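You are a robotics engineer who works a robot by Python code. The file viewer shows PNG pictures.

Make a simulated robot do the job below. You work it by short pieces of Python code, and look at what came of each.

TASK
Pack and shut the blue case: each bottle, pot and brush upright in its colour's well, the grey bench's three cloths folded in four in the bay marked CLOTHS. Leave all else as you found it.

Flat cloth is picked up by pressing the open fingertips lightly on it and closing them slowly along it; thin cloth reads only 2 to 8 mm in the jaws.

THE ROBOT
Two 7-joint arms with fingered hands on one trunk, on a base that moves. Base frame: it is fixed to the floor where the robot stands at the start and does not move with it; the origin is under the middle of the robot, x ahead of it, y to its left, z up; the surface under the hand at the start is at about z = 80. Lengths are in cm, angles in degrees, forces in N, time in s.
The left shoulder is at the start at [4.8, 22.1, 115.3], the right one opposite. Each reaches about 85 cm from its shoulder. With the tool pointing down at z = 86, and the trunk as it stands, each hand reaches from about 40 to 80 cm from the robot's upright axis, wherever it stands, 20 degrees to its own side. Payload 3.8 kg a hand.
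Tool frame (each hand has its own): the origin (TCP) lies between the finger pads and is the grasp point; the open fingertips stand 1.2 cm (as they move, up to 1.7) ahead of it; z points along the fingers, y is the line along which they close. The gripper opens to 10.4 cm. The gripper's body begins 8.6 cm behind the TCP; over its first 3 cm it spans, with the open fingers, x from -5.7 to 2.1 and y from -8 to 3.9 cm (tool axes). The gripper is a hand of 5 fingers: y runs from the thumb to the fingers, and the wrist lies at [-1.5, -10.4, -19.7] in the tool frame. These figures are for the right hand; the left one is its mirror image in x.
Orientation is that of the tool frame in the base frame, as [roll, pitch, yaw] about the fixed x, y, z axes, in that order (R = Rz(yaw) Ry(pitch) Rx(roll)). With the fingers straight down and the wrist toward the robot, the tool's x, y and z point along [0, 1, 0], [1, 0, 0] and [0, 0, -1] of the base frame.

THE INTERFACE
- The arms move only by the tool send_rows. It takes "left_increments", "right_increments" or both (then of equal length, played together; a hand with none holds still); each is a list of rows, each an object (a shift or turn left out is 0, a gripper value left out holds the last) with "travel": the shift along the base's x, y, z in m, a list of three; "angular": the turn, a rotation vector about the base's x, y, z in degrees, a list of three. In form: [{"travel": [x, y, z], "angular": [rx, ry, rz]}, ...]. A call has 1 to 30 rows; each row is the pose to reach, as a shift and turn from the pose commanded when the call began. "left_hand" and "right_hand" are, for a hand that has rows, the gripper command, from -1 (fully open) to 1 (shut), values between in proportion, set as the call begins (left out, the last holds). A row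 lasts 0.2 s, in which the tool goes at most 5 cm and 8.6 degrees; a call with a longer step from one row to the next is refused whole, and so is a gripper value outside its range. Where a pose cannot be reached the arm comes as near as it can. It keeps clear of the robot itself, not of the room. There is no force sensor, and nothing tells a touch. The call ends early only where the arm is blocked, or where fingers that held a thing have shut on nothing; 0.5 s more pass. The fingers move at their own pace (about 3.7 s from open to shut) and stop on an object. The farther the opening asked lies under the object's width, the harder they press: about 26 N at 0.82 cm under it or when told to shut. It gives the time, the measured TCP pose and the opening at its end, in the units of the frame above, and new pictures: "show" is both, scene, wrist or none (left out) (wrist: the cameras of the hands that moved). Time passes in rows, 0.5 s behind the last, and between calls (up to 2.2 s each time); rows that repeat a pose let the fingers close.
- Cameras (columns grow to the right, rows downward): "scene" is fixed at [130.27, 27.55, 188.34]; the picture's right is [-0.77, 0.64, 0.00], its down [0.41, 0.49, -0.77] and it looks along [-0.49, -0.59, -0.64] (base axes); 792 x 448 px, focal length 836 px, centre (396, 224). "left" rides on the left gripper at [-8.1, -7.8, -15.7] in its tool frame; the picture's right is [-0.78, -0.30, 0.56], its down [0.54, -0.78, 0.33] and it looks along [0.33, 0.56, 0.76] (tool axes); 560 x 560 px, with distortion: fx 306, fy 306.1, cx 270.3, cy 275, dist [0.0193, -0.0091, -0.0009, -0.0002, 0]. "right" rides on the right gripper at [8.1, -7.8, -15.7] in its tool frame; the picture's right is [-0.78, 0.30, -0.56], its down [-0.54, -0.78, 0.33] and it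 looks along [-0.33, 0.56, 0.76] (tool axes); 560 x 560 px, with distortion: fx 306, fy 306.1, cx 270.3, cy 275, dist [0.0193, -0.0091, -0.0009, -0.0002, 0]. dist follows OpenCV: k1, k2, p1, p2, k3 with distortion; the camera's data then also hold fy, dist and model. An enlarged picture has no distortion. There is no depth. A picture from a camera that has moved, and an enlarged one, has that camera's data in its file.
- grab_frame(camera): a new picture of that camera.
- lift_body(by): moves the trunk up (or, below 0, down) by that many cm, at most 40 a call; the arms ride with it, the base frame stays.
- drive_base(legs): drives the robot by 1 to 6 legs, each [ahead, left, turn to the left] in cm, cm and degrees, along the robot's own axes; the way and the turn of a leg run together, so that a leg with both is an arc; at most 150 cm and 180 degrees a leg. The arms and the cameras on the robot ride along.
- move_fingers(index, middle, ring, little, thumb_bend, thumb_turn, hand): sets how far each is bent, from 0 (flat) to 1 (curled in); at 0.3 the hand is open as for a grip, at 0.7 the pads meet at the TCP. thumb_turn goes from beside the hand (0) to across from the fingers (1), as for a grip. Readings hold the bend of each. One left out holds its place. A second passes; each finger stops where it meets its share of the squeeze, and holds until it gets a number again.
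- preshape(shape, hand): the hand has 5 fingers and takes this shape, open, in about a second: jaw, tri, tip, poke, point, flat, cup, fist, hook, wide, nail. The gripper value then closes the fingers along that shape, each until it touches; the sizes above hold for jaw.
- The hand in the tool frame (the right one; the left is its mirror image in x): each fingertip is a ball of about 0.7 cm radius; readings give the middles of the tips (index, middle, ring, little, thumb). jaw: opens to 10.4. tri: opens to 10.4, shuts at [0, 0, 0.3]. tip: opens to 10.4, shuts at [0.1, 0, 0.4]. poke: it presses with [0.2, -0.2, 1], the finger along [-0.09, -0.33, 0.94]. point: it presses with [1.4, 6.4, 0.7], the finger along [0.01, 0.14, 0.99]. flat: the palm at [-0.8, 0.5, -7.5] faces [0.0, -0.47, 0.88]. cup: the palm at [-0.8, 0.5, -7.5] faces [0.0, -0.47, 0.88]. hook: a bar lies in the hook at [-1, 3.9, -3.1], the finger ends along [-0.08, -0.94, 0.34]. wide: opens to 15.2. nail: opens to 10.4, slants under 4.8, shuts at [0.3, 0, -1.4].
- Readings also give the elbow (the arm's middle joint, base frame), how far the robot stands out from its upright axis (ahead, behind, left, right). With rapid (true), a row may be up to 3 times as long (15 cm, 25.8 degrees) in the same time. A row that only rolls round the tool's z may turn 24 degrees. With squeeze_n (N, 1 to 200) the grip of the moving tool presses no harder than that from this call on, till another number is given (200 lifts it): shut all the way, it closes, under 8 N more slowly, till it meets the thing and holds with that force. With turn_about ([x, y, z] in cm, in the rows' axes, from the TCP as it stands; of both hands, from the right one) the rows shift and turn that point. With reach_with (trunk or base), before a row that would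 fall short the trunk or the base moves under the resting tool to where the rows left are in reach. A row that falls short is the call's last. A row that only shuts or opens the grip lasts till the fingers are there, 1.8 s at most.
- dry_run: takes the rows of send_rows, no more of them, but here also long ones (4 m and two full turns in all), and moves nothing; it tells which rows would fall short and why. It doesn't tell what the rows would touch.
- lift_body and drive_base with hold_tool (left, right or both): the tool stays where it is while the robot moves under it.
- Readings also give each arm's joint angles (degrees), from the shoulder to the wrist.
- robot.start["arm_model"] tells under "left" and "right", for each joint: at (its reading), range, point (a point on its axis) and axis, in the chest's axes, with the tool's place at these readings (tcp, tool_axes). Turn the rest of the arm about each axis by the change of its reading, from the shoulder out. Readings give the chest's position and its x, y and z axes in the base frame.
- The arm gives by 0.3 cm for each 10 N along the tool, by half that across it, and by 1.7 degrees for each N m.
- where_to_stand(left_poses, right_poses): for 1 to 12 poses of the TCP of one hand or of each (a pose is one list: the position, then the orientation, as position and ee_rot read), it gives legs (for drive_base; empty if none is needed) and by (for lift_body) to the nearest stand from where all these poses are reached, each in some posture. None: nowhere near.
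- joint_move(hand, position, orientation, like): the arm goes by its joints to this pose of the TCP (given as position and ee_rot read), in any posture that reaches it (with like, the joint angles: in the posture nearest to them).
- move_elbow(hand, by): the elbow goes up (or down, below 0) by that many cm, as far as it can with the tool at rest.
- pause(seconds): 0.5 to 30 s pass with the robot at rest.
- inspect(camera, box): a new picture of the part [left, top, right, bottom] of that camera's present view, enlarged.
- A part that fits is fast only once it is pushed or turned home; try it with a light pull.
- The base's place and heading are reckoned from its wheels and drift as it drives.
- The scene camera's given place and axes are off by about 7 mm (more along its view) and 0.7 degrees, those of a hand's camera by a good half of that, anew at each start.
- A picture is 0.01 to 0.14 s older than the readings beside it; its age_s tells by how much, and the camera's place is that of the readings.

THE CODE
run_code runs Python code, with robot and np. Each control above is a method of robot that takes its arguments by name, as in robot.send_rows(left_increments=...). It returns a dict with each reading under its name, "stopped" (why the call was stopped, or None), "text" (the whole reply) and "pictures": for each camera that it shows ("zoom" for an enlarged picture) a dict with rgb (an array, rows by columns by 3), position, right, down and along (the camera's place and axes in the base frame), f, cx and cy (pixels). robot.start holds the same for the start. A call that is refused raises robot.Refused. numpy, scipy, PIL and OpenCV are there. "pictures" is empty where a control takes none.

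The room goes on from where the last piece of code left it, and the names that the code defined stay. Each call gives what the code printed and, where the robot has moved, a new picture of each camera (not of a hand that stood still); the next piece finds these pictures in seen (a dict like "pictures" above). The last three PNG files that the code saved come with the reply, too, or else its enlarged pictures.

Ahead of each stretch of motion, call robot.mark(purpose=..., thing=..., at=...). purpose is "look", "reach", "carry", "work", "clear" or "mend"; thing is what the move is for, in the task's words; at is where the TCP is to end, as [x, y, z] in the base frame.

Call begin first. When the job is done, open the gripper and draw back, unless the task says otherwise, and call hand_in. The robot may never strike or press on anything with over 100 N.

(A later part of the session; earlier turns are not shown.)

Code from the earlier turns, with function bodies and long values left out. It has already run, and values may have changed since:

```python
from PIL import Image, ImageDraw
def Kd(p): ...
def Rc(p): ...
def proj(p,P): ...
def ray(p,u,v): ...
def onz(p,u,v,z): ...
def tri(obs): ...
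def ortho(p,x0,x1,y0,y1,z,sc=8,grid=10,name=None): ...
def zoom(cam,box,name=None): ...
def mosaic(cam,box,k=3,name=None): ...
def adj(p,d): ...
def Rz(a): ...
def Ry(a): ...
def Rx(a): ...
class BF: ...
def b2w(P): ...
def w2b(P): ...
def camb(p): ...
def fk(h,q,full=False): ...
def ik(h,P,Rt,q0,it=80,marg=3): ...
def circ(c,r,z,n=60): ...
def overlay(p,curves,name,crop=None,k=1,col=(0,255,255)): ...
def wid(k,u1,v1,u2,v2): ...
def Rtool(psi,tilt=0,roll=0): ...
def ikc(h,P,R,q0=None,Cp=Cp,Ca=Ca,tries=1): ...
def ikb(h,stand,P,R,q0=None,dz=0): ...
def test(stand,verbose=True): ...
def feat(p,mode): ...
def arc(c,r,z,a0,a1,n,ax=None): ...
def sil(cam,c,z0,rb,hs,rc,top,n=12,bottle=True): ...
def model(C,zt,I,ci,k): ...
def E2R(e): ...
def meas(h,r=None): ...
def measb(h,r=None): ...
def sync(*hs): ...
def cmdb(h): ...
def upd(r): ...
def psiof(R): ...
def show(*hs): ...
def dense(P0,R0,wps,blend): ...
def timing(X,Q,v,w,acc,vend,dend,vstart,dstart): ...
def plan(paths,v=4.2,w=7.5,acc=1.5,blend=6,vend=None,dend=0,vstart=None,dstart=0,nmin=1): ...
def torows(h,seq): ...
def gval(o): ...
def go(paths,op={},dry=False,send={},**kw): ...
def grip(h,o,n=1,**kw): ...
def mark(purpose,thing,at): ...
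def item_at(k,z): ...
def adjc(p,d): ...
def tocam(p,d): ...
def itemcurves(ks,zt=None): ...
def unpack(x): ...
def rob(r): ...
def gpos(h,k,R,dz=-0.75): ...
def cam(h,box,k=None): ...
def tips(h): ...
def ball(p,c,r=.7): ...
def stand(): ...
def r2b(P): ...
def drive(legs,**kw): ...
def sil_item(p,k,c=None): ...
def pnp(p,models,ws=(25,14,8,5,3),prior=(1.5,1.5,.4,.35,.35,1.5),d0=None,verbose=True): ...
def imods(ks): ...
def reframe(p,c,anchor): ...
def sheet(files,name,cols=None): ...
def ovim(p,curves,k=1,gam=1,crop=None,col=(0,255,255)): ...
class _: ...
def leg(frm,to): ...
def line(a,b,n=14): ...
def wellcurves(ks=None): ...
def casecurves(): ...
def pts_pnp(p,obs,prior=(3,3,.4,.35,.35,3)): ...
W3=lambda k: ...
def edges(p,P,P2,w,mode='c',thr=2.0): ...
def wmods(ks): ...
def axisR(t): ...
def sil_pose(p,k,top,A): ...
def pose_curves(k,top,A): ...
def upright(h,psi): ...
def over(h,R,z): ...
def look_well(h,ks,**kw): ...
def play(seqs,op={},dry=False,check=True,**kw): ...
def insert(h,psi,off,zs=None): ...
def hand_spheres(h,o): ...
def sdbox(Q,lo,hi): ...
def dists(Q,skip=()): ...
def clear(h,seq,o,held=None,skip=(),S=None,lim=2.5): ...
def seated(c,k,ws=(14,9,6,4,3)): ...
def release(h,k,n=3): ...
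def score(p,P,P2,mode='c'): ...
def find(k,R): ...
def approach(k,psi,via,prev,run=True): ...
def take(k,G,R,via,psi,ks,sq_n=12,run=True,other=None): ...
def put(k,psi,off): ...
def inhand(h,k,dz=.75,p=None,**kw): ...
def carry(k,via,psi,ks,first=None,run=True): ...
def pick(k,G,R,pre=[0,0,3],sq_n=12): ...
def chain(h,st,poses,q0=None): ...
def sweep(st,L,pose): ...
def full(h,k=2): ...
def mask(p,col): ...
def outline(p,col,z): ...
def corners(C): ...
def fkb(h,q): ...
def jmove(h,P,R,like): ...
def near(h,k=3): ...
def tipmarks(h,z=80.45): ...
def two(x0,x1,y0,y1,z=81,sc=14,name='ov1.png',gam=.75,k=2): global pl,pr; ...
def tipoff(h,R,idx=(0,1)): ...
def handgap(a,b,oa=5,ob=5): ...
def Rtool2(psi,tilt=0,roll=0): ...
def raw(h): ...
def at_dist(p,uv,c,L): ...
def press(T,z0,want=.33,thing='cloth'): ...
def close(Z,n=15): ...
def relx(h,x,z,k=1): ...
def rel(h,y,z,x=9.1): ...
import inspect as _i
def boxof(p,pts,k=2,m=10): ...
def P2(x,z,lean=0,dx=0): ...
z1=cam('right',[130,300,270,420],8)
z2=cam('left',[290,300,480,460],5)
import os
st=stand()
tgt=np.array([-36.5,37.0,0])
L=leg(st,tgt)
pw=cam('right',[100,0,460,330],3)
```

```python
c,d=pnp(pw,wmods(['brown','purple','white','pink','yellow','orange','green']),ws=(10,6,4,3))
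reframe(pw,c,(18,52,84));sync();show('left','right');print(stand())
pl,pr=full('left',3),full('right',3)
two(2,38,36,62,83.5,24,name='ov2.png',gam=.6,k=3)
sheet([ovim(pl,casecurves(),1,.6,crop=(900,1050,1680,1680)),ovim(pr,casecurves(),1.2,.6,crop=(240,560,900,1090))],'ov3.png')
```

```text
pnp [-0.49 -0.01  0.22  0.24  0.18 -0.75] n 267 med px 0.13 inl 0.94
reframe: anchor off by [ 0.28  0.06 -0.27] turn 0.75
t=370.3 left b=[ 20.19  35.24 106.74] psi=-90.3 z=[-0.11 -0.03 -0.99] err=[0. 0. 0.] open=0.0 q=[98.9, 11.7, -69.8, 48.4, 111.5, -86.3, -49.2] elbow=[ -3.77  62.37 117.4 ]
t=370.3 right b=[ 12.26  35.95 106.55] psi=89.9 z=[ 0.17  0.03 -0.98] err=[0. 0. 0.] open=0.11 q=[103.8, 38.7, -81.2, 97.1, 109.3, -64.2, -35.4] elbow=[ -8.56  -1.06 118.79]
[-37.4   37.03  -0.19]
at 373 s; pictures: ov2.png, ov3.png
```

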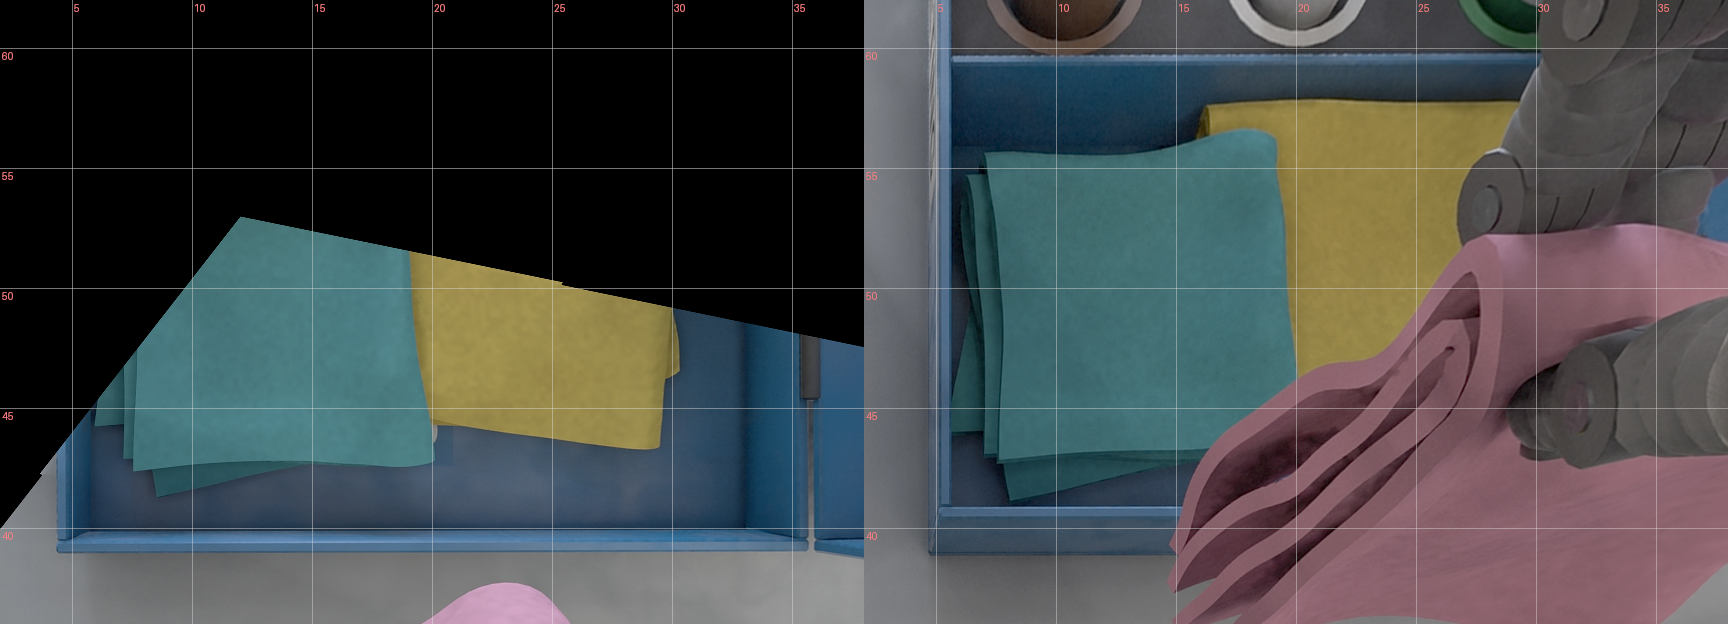

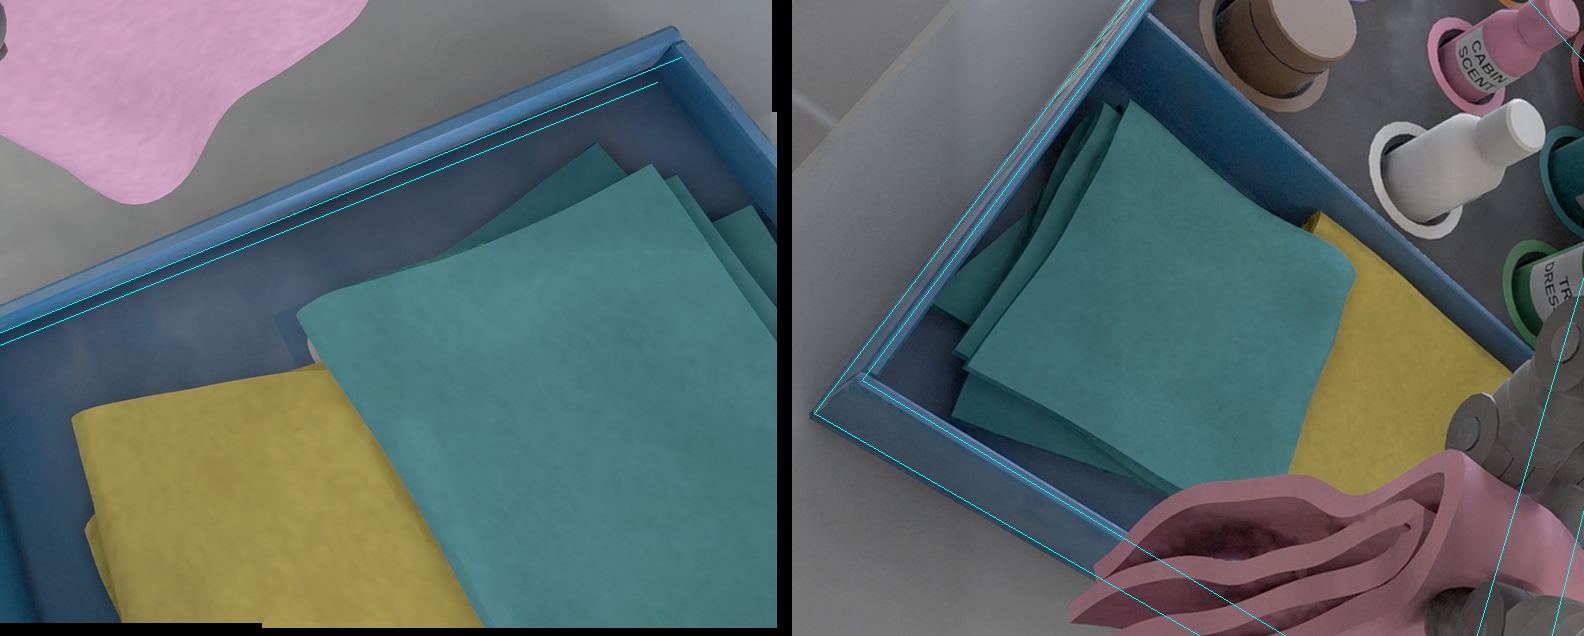

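```python
Pr,Rr=cmdb('right');Pl,Rl=cmdb('left');off=Pl-Pr;print(off)
XR=15.2
pts=[(XR-1,34.3,99),(XR,34.2,94),(XR,39.5,93.4),(XR,44,91.6),(XR,48.3,89.6),(XR,51.2,88),(XR,52.7,86.9)]
sq=plan({'right':[(np.array(p),) for p in pts]},v=2.4,blend=3,vend=1.0,dend=7)
sq['left']=[(P+off,Rl) for P,R in sq['right']]
st=stand()
for h in sq: print(h,chain(h,st,sq[h][::3]+sq[h][-1:]));clear(h,sq[h],0,lim=6)
print(len(sq['right']));print(robot.dry_run(**{h+'_increments':torows(h,q) for h,q in sq.items()})['text'][:300])
Image.new('RGB',(8,8)).save('ov1.png')
```

```text
[ 7.93 -0.7   0.19]
right 0.0/j4:46 0.0/j4:47 0.0/j4:51 0.0/j2:48 0.0/j2:40 0.0/j2:35 0.0/j2:31 0.0/j2:31
clearance {'case': (3.9, 18, 3), 'brown': (5.3, 18, 5), 'white': (5.5, 18, 11)}
left 0.0/j6:29 0.0/j2:31 0.0/j2:32 0.0/j6:34 0.0/j6:33 0.0/j6:32 0.0/j6:32 0.0/j6:32
clearance {'case': (4.8, 18, 14), 'white': (5.8, 18, 15)}
19
every row is in reach
left fingertips at the last pose, as now bent (base frame): [[94.3, -19.7, 86.7], [93.9, -21.4, 86.6], [94.1, -23.6, 93.2], [93.8, -24.8, 93.6], [96.0, -20.8, 86.6]]
right fingertips at the last pose, as now bent (base frame): [[98.3, -12.4, 86.3], [97.9, -14.2, 86.7], [96.8, -
at 373 s; pictures: scene, ov1.png
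```

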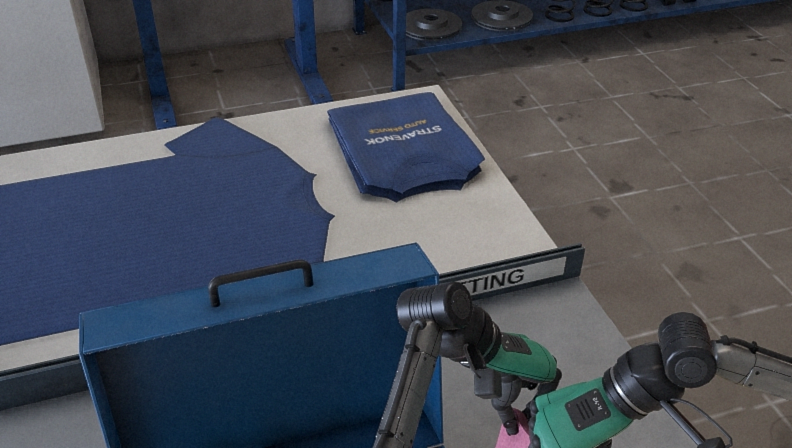

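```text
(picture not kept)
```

```python
mark('carry','pink cloth',pts[-1])
play(sq);show('left','right')
sheet([ovim(full('left',2),[],.8,.65),ovim(full('right',2),casecurves(),.8,.6)],'ov2.png')
two(2,38,36,62,85,24,name='ov3.png',gam=.6,k=3)
```

```text
t=376.8 left b=[23.11 52.14 87.12] psi=-90.2 z=[-0.1  -0.03 -0.99] err=[ 0.14 -0.03  0.03] open=0.0 q=[80.9, 23.2, -68.4, 38.8, 108.2, -84.3, -77.8] elbow=[ -5.76  68.12 108.9 ]
t=376.8 right b=[15.16 52.76 86.92] psi=90.0 z=[ 0.18  0.03 -0.98] err=[0.07 0.02 0.02] open=0.11 q=[87.1, 7.5, -91.8, 70.1, 94.2, -45.5, -36.1] elbow=[ -4.18  14.08 110.38]
at 377 s; pictures: scene, right, left, ov2.png, ov3.png
```

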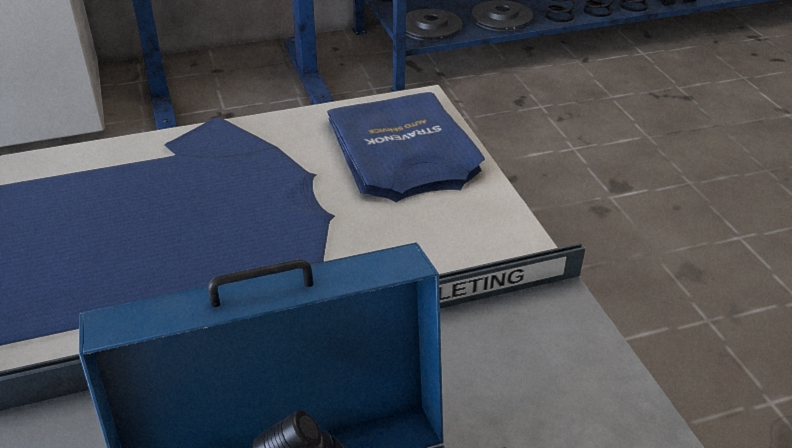

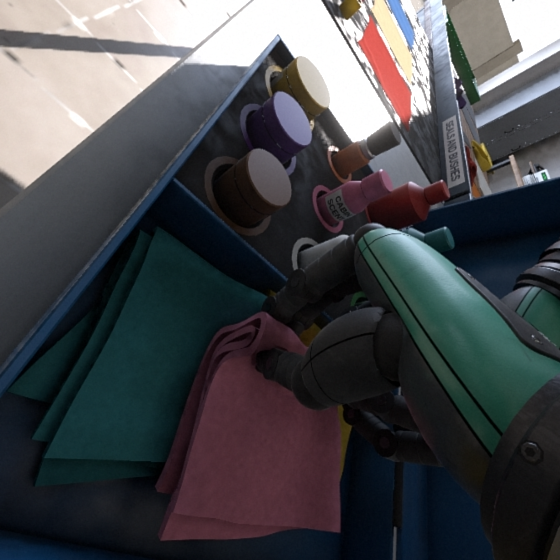

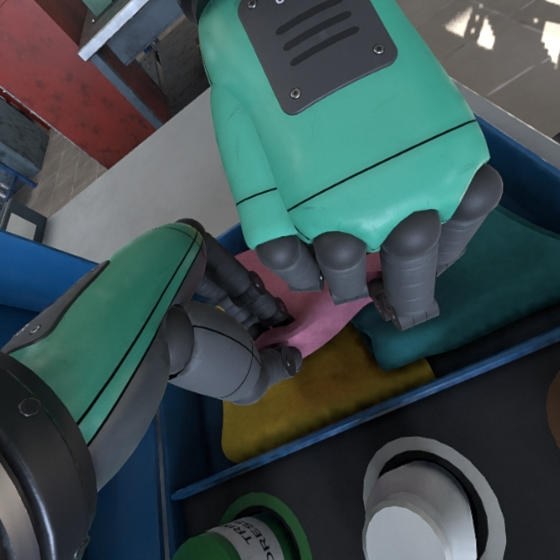

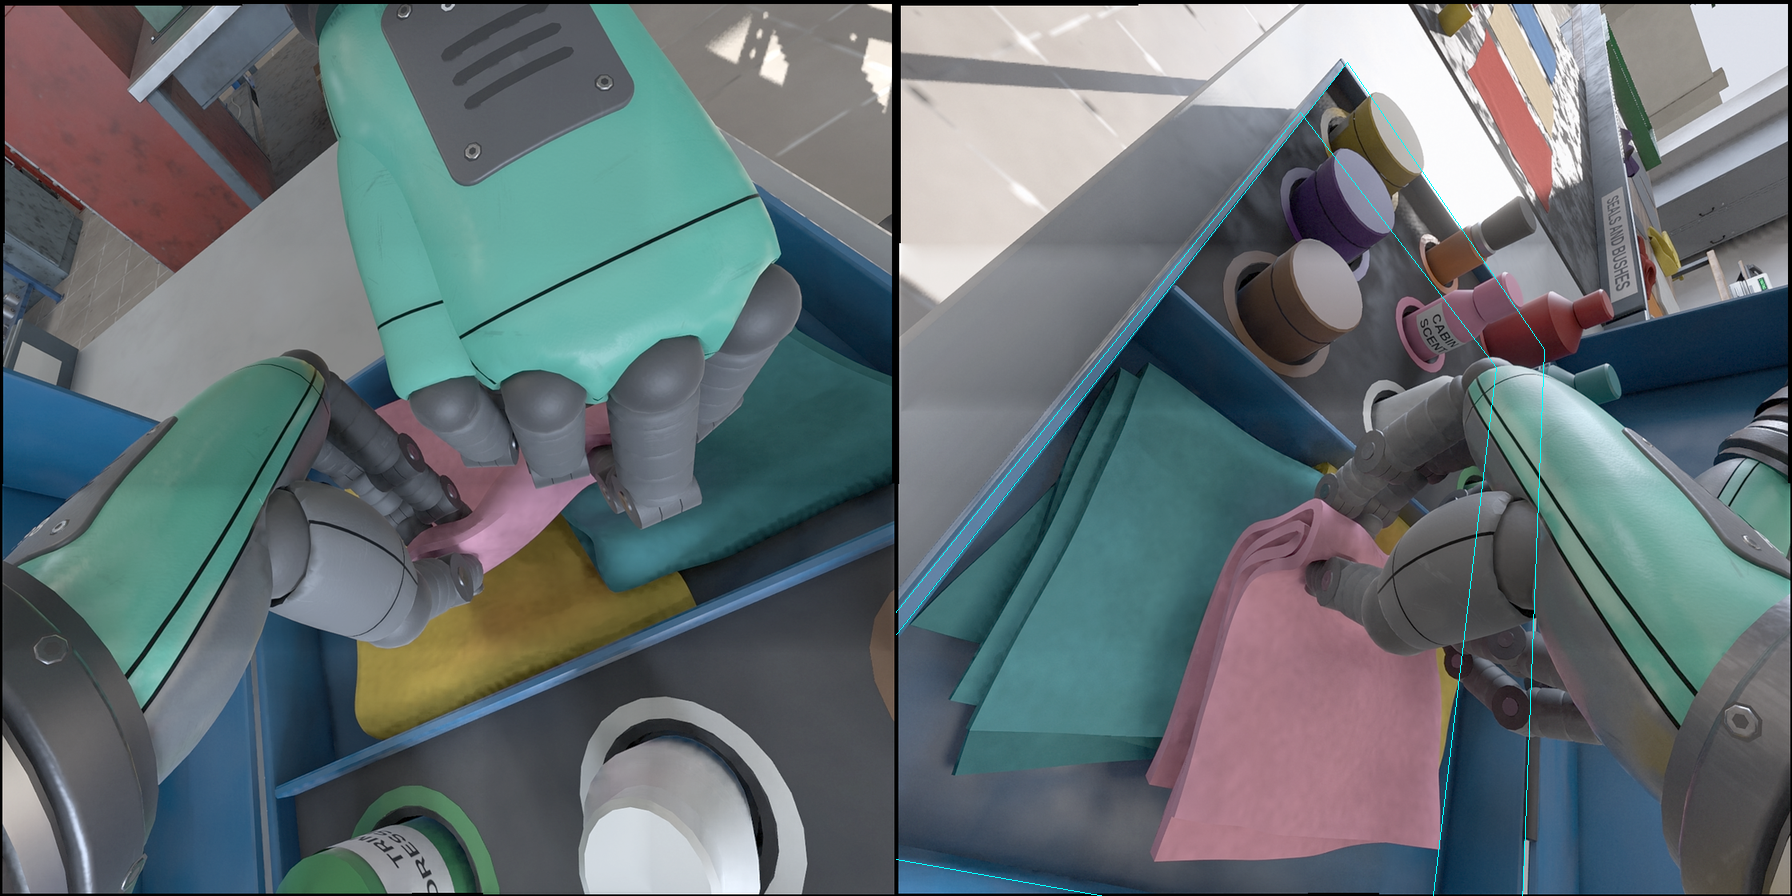

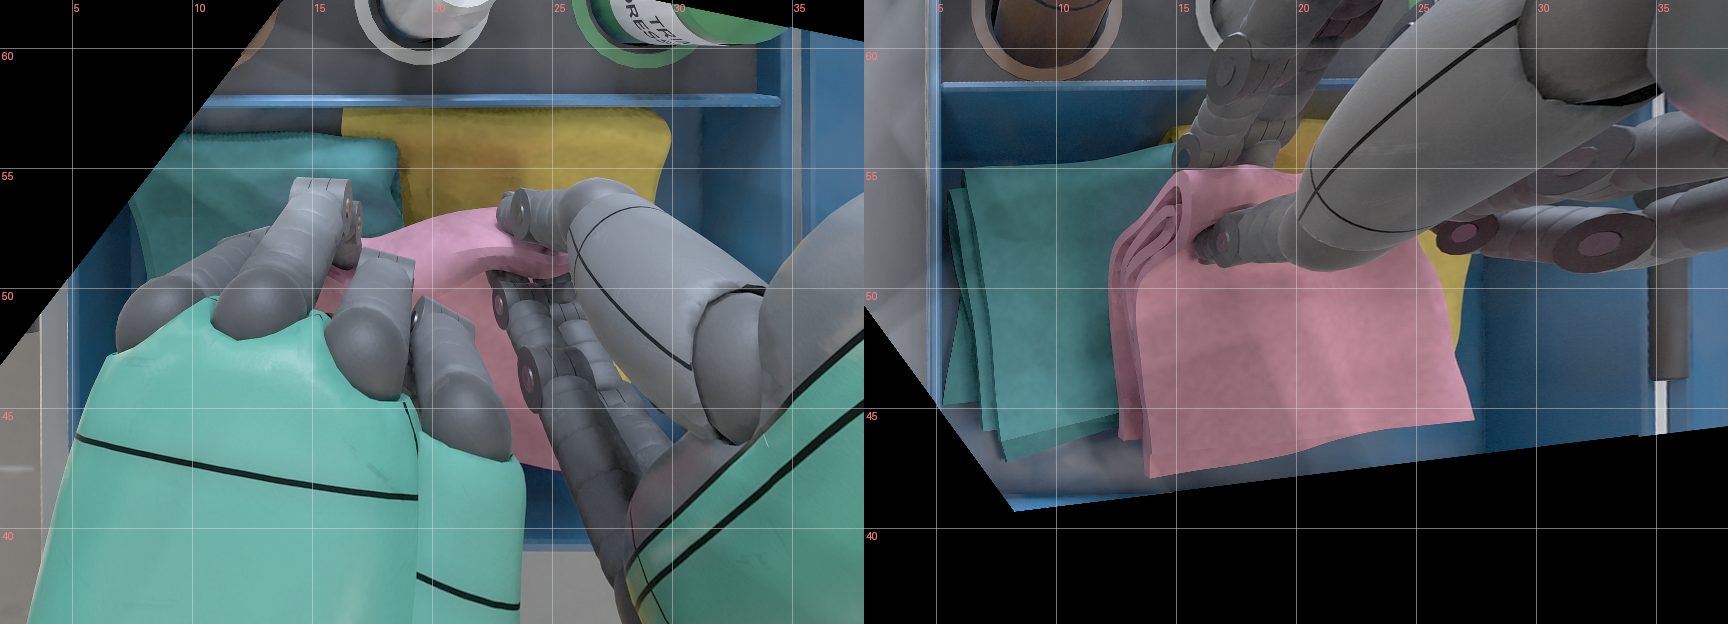

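```python
z1=cam('right',[130,300,290,560],5);ovim(z1,[],1,.5).save('ov1.png')
```

```text
at 377 s; pictures: ov1.png
```

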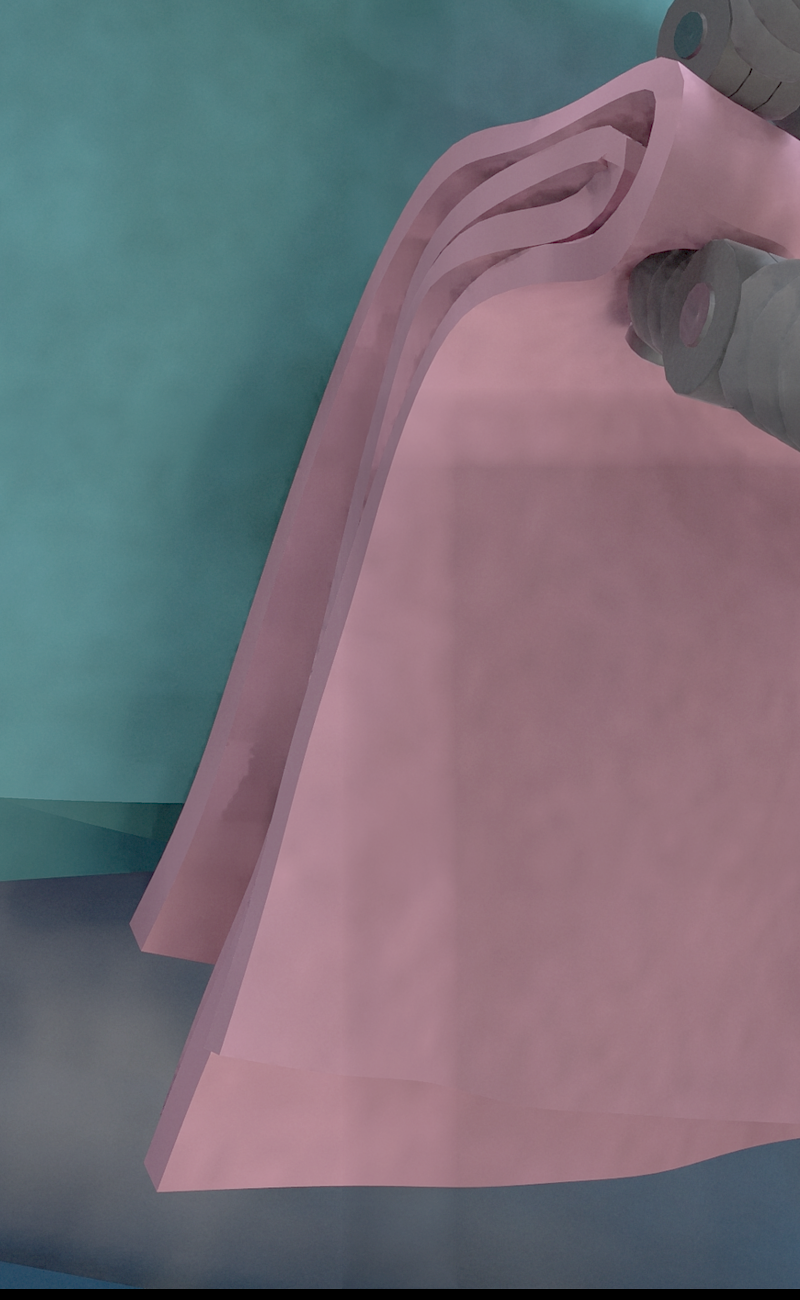

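```python
mark('clear','pink cloth',cmdb('right')[0]+[0,0,8])
sq={}
for h in ('right','left'):
    P,R=cmdb(h)
    sq[h]=[(P+[0,y,z],R) for y,z in ((.1,0),(.2,.1),(.3,.3),(.4,.7),(.5,1.3),(.5,2.6),(.3,4.5),(0,6.5),(-.2,7.8))]
    clear(h,sq[h],3,lim=4)
play(sq,{'right':3.0,'left':3.0});show('left','right')
sheet([ovim(full('left',2),[],.8,.65),ovim(full('right',2),[],.8,.6)],'ov2.png')
two(2,38,36,62,85.5,24,name='ov3.png',gam=.6,k=3)
```

```text
clearance {'case': (2.7, 2, 0)}
clearance {'case': (3.4, 2, 2)}
t=379.8 left b=[23.08 51.93 94.87] psi=-90.2 z=[-0.1  -0.03 -0.99] err=[ 0.14  0.01 -0.02] open=2.96 q=[87.7, 26.0, -69.2, 44.5, 110.7, -88.5, -70.7] elbow=[ -5.57  69.46 112.09]
t=379.8 right b=[15.2  52.54 94.7 ] psi=90.0 z=[ 0.18  0.03 -0.98] err=[ 0.04 -0.01  0.  ] open=3.04 q=[94.3, 8.9, -88.3, 73.3, 97.4, -51.7, -32.8] elbow=[ -3.78  13.28 114.1 ]
at 380 s; pictures: scene, right, left, ov2.png, ov3.png
```

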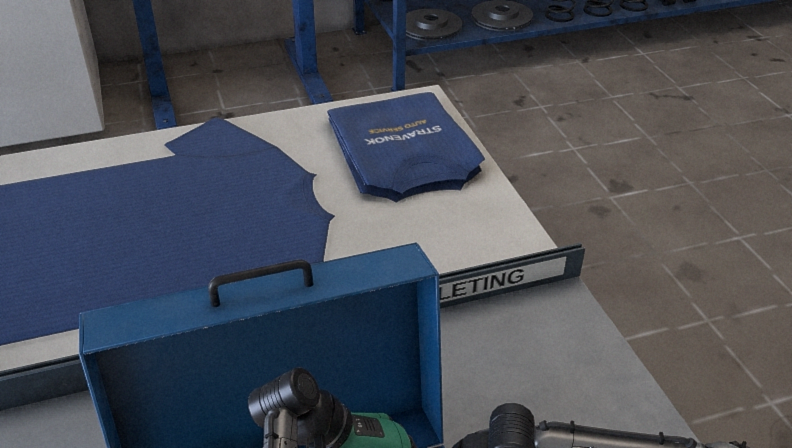

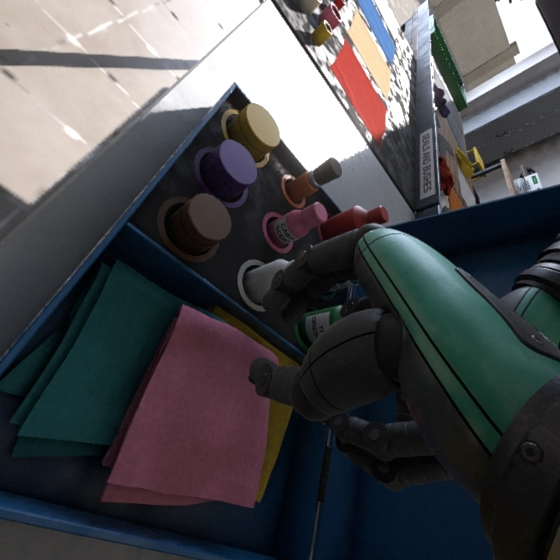

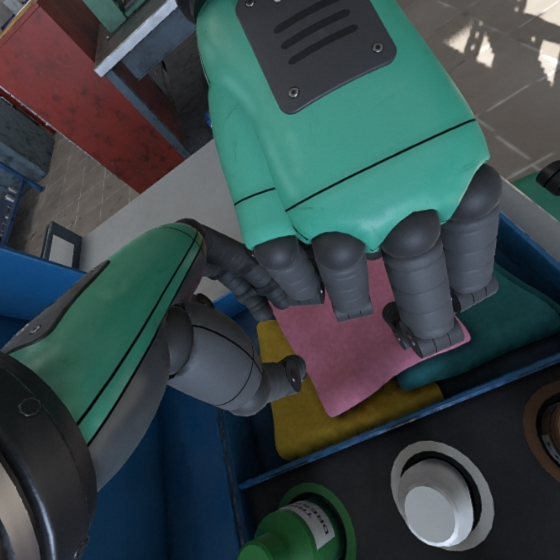

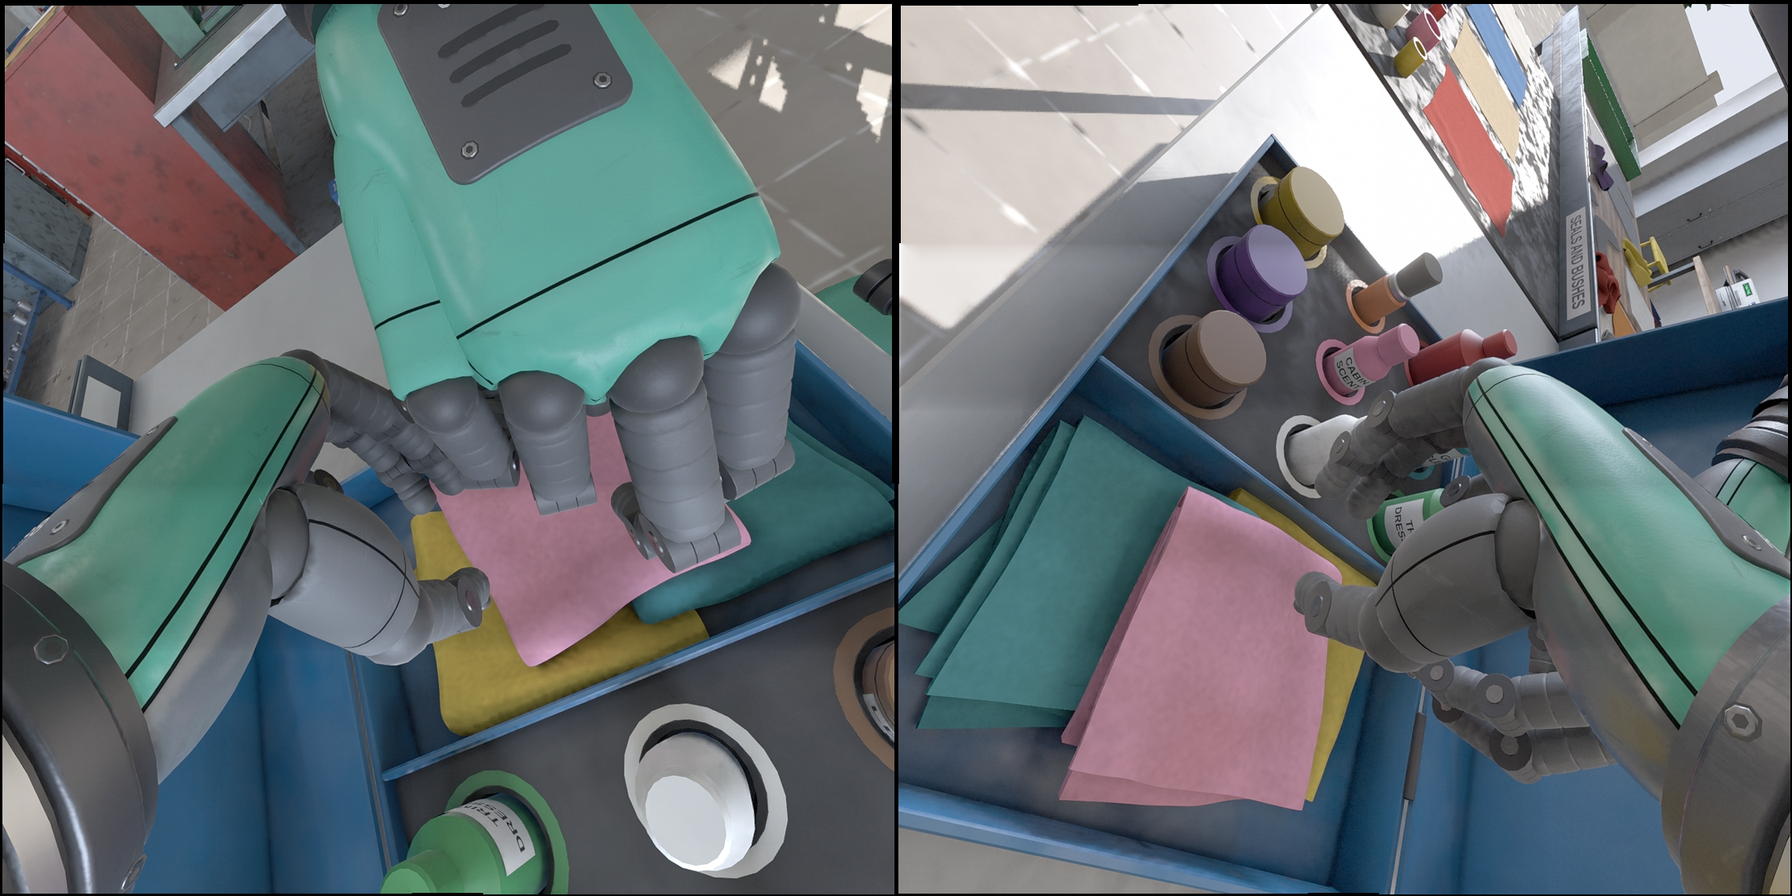

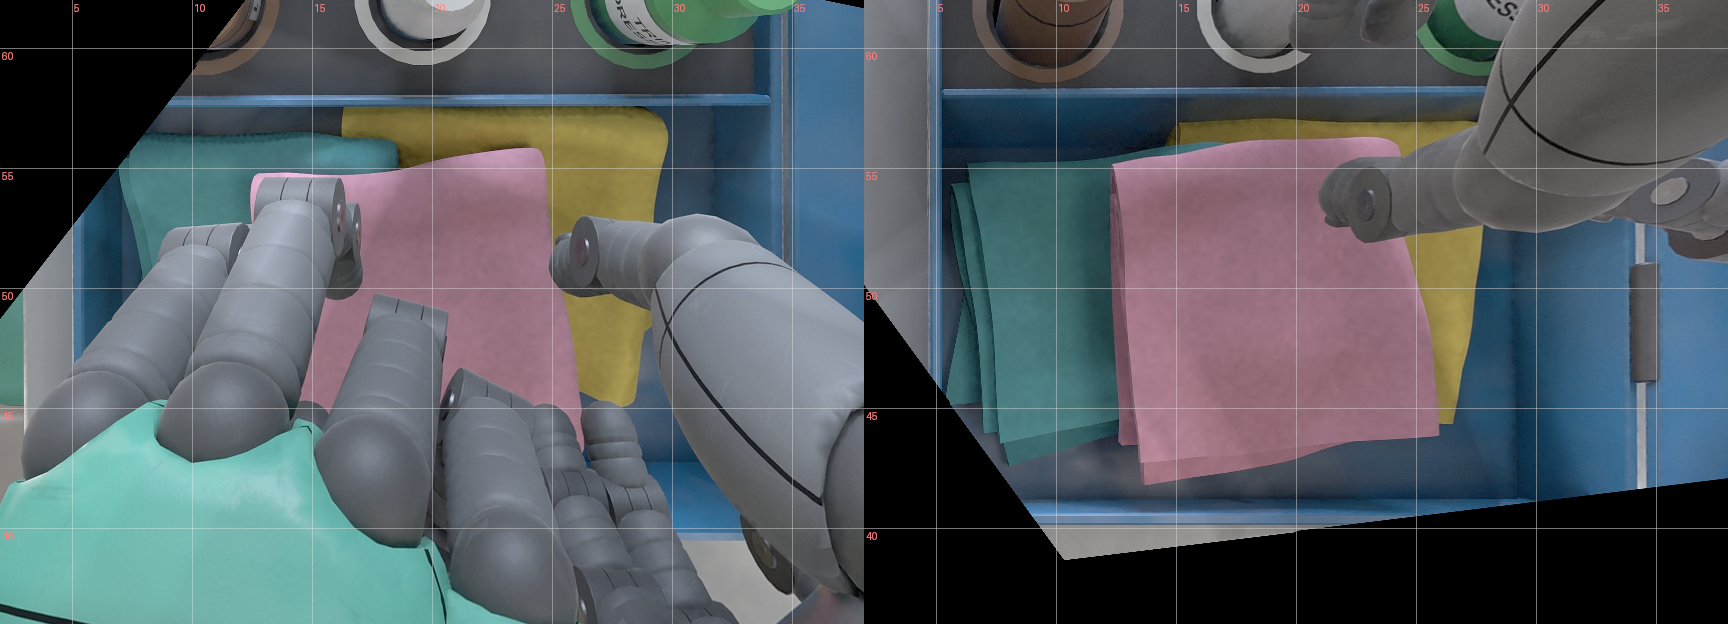

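```python
HG=np.array([34.9,0,85.05])
def lidp(th,rho,d,y): 
    t=np.radians(th);return HG+rho*np.array([-np.cos(t),0,np.sin(t)])+d*np.array([np.sin(t),0,np.cos(t)])+[0,y,0]
def arcposes(a0,a1,psi=0,n=9,y=62.5,rho=33.3,d=4.1,dep=1.1,th0=100.5):
    out=[]
    for th in np.linspace(th0,0,n):
        al=a1+(a0-a1)*th/th0;R=Rtool2(psi,90-al,0);out.append((lidp(th,rho,d,y)+dep*R[:,2],R))
    return out
st=stand();print(st)
pre=[((22,56,103),Rtool2(-55,5,-3)),((25,61,116),Rtool2(-15,20,0)),((35,62.5,123),Rtool2(0,30,0))]
for a0,a1 in ((70,15),(60,15),(55,25),(50,15),(45,10),(60,30)):
    print(a0,a1,chain('left',st,pre+arcposes(a0,a1)))
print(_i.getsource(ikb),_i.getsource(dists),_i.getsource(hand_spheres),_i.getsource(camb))
z=robot.inspect(camera='scene',box=[190,240,340,330])['pictures']['zoom'];Image.fromarray((255*(z['rgb']/255.)**.6).astype('u1')).resize((1500,900),Image.LANCZOS).save('ov1.png');print(z['rgb'].shape,z['f'],z['cx'],z['cy'])
```

```text
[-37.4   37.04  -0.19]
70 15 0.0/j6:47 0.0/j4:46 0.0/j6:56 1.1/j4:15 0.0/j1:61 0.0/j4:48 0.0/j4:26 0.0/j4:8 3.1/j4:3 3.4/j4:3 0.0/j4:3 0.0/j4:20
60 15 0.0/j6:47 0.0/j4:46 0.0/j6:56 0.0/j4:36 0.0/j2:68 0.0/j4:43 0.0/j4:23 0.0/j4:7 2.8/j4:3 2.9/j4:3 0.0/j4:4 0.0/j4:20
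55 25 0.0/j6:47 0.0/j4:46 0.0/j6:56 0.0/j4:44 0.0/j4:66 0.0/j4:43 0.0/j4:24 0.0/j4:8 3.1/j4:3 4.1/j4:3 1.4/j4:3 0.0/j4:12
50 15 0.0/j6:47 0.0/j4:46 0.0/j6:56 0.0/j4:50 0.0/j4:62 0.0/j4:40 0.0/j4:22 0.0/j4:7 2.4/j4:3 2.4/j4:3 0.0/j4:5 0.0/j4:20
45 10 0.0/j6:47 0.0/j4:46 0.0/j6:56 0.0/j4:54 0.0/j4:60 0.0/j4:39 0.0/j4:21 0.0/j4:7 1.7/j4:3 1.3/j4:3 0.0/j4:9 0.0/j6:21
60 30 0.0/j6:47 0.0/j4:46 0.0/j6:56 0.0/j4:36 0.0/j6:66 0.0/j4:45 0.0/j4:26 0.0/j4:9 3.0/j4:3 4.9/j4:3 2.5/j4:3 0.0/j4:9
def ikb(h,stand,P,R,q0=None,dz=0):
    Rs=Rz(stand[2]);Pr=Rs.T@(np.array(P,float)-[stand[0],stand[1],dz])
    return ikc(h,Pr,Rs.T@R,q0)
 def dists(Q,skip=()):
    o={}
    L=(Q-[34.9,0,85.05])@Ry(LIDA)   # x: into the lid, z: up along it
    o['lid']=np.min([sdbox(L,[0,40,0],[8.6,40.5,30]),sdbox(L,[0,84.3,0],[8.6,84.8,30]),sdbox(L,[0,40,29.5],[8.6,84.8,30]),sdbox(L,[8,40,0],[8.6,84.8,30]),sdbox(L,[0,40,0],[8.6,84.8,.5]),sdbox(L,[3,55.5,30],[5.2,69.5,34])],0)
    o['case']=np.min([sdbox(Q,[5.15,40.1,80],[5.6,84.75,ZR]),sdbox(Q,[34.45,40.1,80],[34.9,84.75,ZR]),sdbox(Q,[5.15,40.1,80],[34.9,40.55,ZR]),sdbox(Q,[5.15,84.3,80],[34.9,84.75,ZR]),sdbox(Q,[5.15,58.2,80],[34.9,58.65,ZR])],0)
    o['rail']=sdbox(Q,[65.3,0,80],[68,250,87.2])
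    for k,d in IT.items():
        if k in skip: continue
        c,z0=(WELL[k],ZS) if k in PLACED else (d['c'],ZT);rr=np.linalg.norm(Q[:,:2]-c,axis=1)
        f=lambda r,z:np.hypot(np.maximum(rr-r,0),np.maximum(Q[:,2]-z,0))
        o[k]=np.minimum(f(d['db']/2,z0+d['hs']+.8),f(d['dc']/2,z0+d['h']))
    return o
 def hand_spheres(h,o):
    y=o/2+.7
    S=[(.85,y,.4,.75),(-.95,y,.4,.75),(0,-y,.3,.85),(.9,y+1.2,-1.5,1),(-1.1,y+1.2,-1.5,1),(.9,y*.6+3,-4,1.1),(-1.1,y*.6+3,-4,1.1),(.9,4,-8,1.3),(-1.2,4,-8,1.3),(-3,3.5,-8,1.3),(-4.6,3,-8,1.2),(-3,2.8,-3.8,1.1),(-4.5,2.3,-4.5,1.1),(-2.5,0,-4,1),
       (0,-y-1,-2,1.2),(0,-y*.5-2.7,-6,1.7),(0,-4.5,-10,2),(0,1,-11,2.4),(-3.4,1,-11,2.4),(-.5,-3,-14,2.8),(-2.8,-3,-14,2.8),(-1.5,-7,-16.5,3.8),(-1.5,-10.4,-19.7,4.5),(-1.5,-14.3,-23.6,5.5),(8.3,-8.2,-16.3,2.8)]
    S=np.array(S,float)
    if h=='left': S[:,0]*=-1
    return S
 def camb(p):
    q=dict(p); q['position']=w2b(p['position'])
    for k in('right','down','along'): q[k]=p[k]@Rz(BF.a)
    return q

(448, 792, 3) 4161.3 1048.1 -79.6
at 380 s; pictures: ov1.png
```

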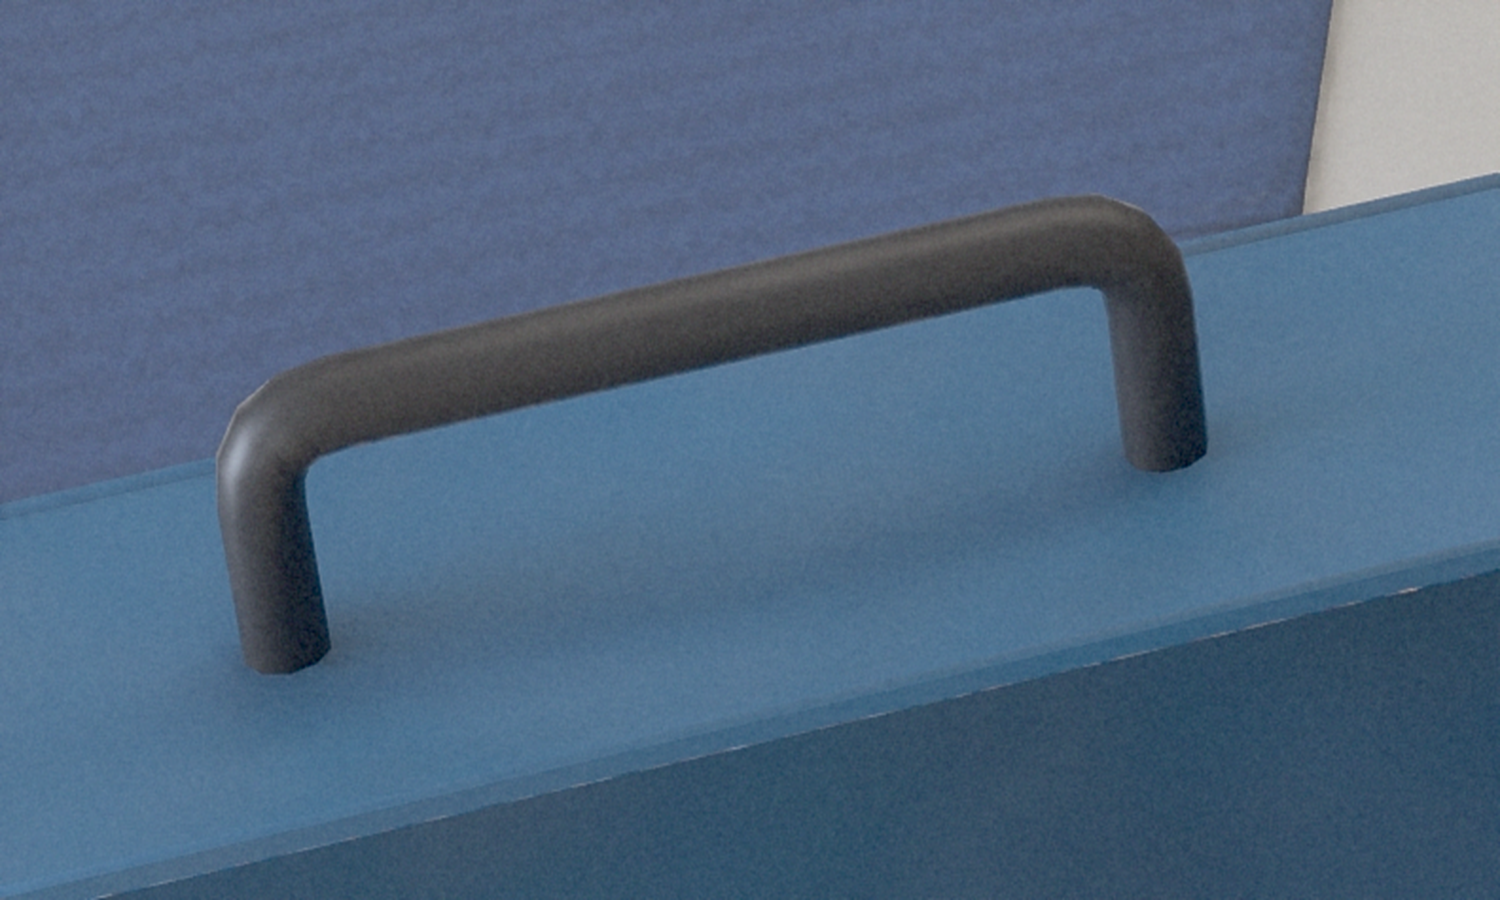

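```python
def szoom(box):
    q=robot.inspect(camera='scene',box=box)['pictures']['zoom'];return camb(q)
zh=camb(z);zL=szoom([60,295,140,375]);zR=szoom([395,225,465,295])
print(zL['rgb'].shape,zR['rgb'].shape)
def lidcurves(th,W=29.8,D=8.5):
    c=[np.array([lidp(th,W,d,y) for d,y in ((0,40.1),(D,40.1),(D,84.75),(0,84.75),(0,40.1))])]
    for y in (40.1,84.75): c+=[np.array([lidp(th,r,0,y) for r in (0,W)]),np.array([lidp(th,r,D,y) for r in (0,W)])]
    return [np.vstack([np.linspace(a,b,30) for a,b in zip(k[:-1],k[1:])]) for k in c]
sheet([ovim(p,lidcurves(100.5),2,.55) for p in (zL,zR)],'ov2.png')
def arc2(al,psi=0,y=62.5,n=11,rho=33.3,d=4.1,dep=1.1,th0=100.5):
    out=[]
    for th in np.linspace(th0,0,n):
        R=Rtool2(psi,90-np.interp(th,*al),0);out.append((lidp(th,rho,d,y)+dep*R[:,2],R))
    return out
for al in (([0,30,60,100.5],[10,8,25,62]),([0,30,60,100.5],[5,0,20,60]),([0,30,60,100.5],[15,10,25,62])):
  for y in (62.5,66):
    print(al[1],y,chain('left',st,pre+arc2(al,y=y)))
for s2 in ((-40,37,0),(-37.4,27,0),(-37.4,22,0),(-38,30,0)):
    print(s2,chain('left',s2,pre+arcposes(62,20,n=11)))
```

```text
(448, 792, 3) (448, 792, 3)
[10, 8, 25, 62] 62.5 0.0/j6:47 0.0/j4:46 0.0/j6:56 0.0/j4:31 0.0/j2:66 0.0/j4:49 0.0/j4:31 0.0/j4:18 0.0/j4:9 0.0/j4:4 0.0/j4:6 0.0/j4:8 0.0/j4:15 0.0/j6:20
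[10, 8, 25, 62] 66 0.0/j6:47 0.0/j4:46 0.0/j6:56 0.0/j4:27 0.0/j2:69 0.0/j4:50 0.0/j4:33 0.0/j4:19 0.0/j4:10 0.0/j4:6 0.0/j4:7 0.0/j4:10 0.0/j4:16 0.0/j6:20
[5, 0, 20, 60] 62.5 0.0/j6:47 0.0/j4:46 0.0/j6:56 0.0/j4:36 0.0/j2:67 0.0/j4:47 0.0/j4:31 0.0/j4:18 0.0/j4:11 0.0/j4:8 0.0/j4:11 0.0/j4:13 0.0/j4:19 0.0/j6:18
[5, 0, 20, 60] 66 0.0/j6:47 0.0/j4:46 0.0/j6:56 0.0/j4:32 0.0/j2:70 0.0/j4:49 0.0/j4:32 0.0/j4:20 0.0/j4:12 0.0/j4:10 0.0/j4:13 0.0/j4:15 0.0/j4:21 0.0/j6:18
[15, 10, 25, 62] 62.5 0.0/j6:47 0.0/j4:46 0.0/j6:56 0.0/j4:31 0.0/j2:66 0.0/j4:49 0.0/j4:31 0.0/j4:18 0.0/j4:8 0.0/j4:3 0.0/j4:4 0.0/j4:6 0.0/j4:11 0.0/j4:20
[15, 10, 25, 62] 66 0.0/j6:47 0.0/j4:46 0.0/j6:56 0.0/j4:27 0.0/j2:69 0.0/j4:50 0.0/j4:33 0.0/j4:19 0.0/j4:10 0.0/j4:5 0.0/j4:6 0.0/j4:8 0.0/j4:13 0.0/j4:22
(-40, 37, 0) 0.0/j6:46 0.0/j4:53 0.0/j6:59 1.7/j4:3 3.7/j4:3 8.6/j4:3 13.6/j4:3 18.5/j4:3 23.1/j4:3 26.9/j4:3 27.6/j4:3 26.0/j4:3 23.1/j4:3 19.2/j4:3
(-37.4, 27, 0) 0.0/j6:41 0.0/j4:54 0.0/j6:60 0.4/j4:9 0.0/j4:58 0.0/j4:61 0.0/j4:42 0.0/j4:27 0.0/j4:15 0.0/j4:6 0.4/j4:3 0.0/j4:4 0.0/j4:11 0.0/j3:5
(-37.4, 22, 0) 0.0/j6:36 0.0/j6:56 0.0/j4:61 2.0/j4:3 3.0/j4:3 7.5/j4:3 11.8/j4:3 15.9/j4:3 19.3/j4:3 21.8/j4:3 22.7/j4:3 21.9/j4:3 19.7/j4:3 16.3/j4:3
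(-38, 30, 0) 0.0/j6:42 0.0/j4:53 0.0/j6:60 0.4/j4:9 0.0/j4:59 0.0/j4:60 0.0/j4:41 0.0/j4:26 0.0/j4:13 0.0/j4:4 1.3/j4:3 0.6/j4:3 0.0/j4:9 0.0/j4:21
at 380 s; pictures: none, as the robot has not moved
```

```python
sheet([ovim(p,lidcurves(100.5),2,.55,crop=(170,0,620,448)) for p in (zL,zR)],'ov2.png')
```

```text
at 380 s; pictures: ov2.png
```

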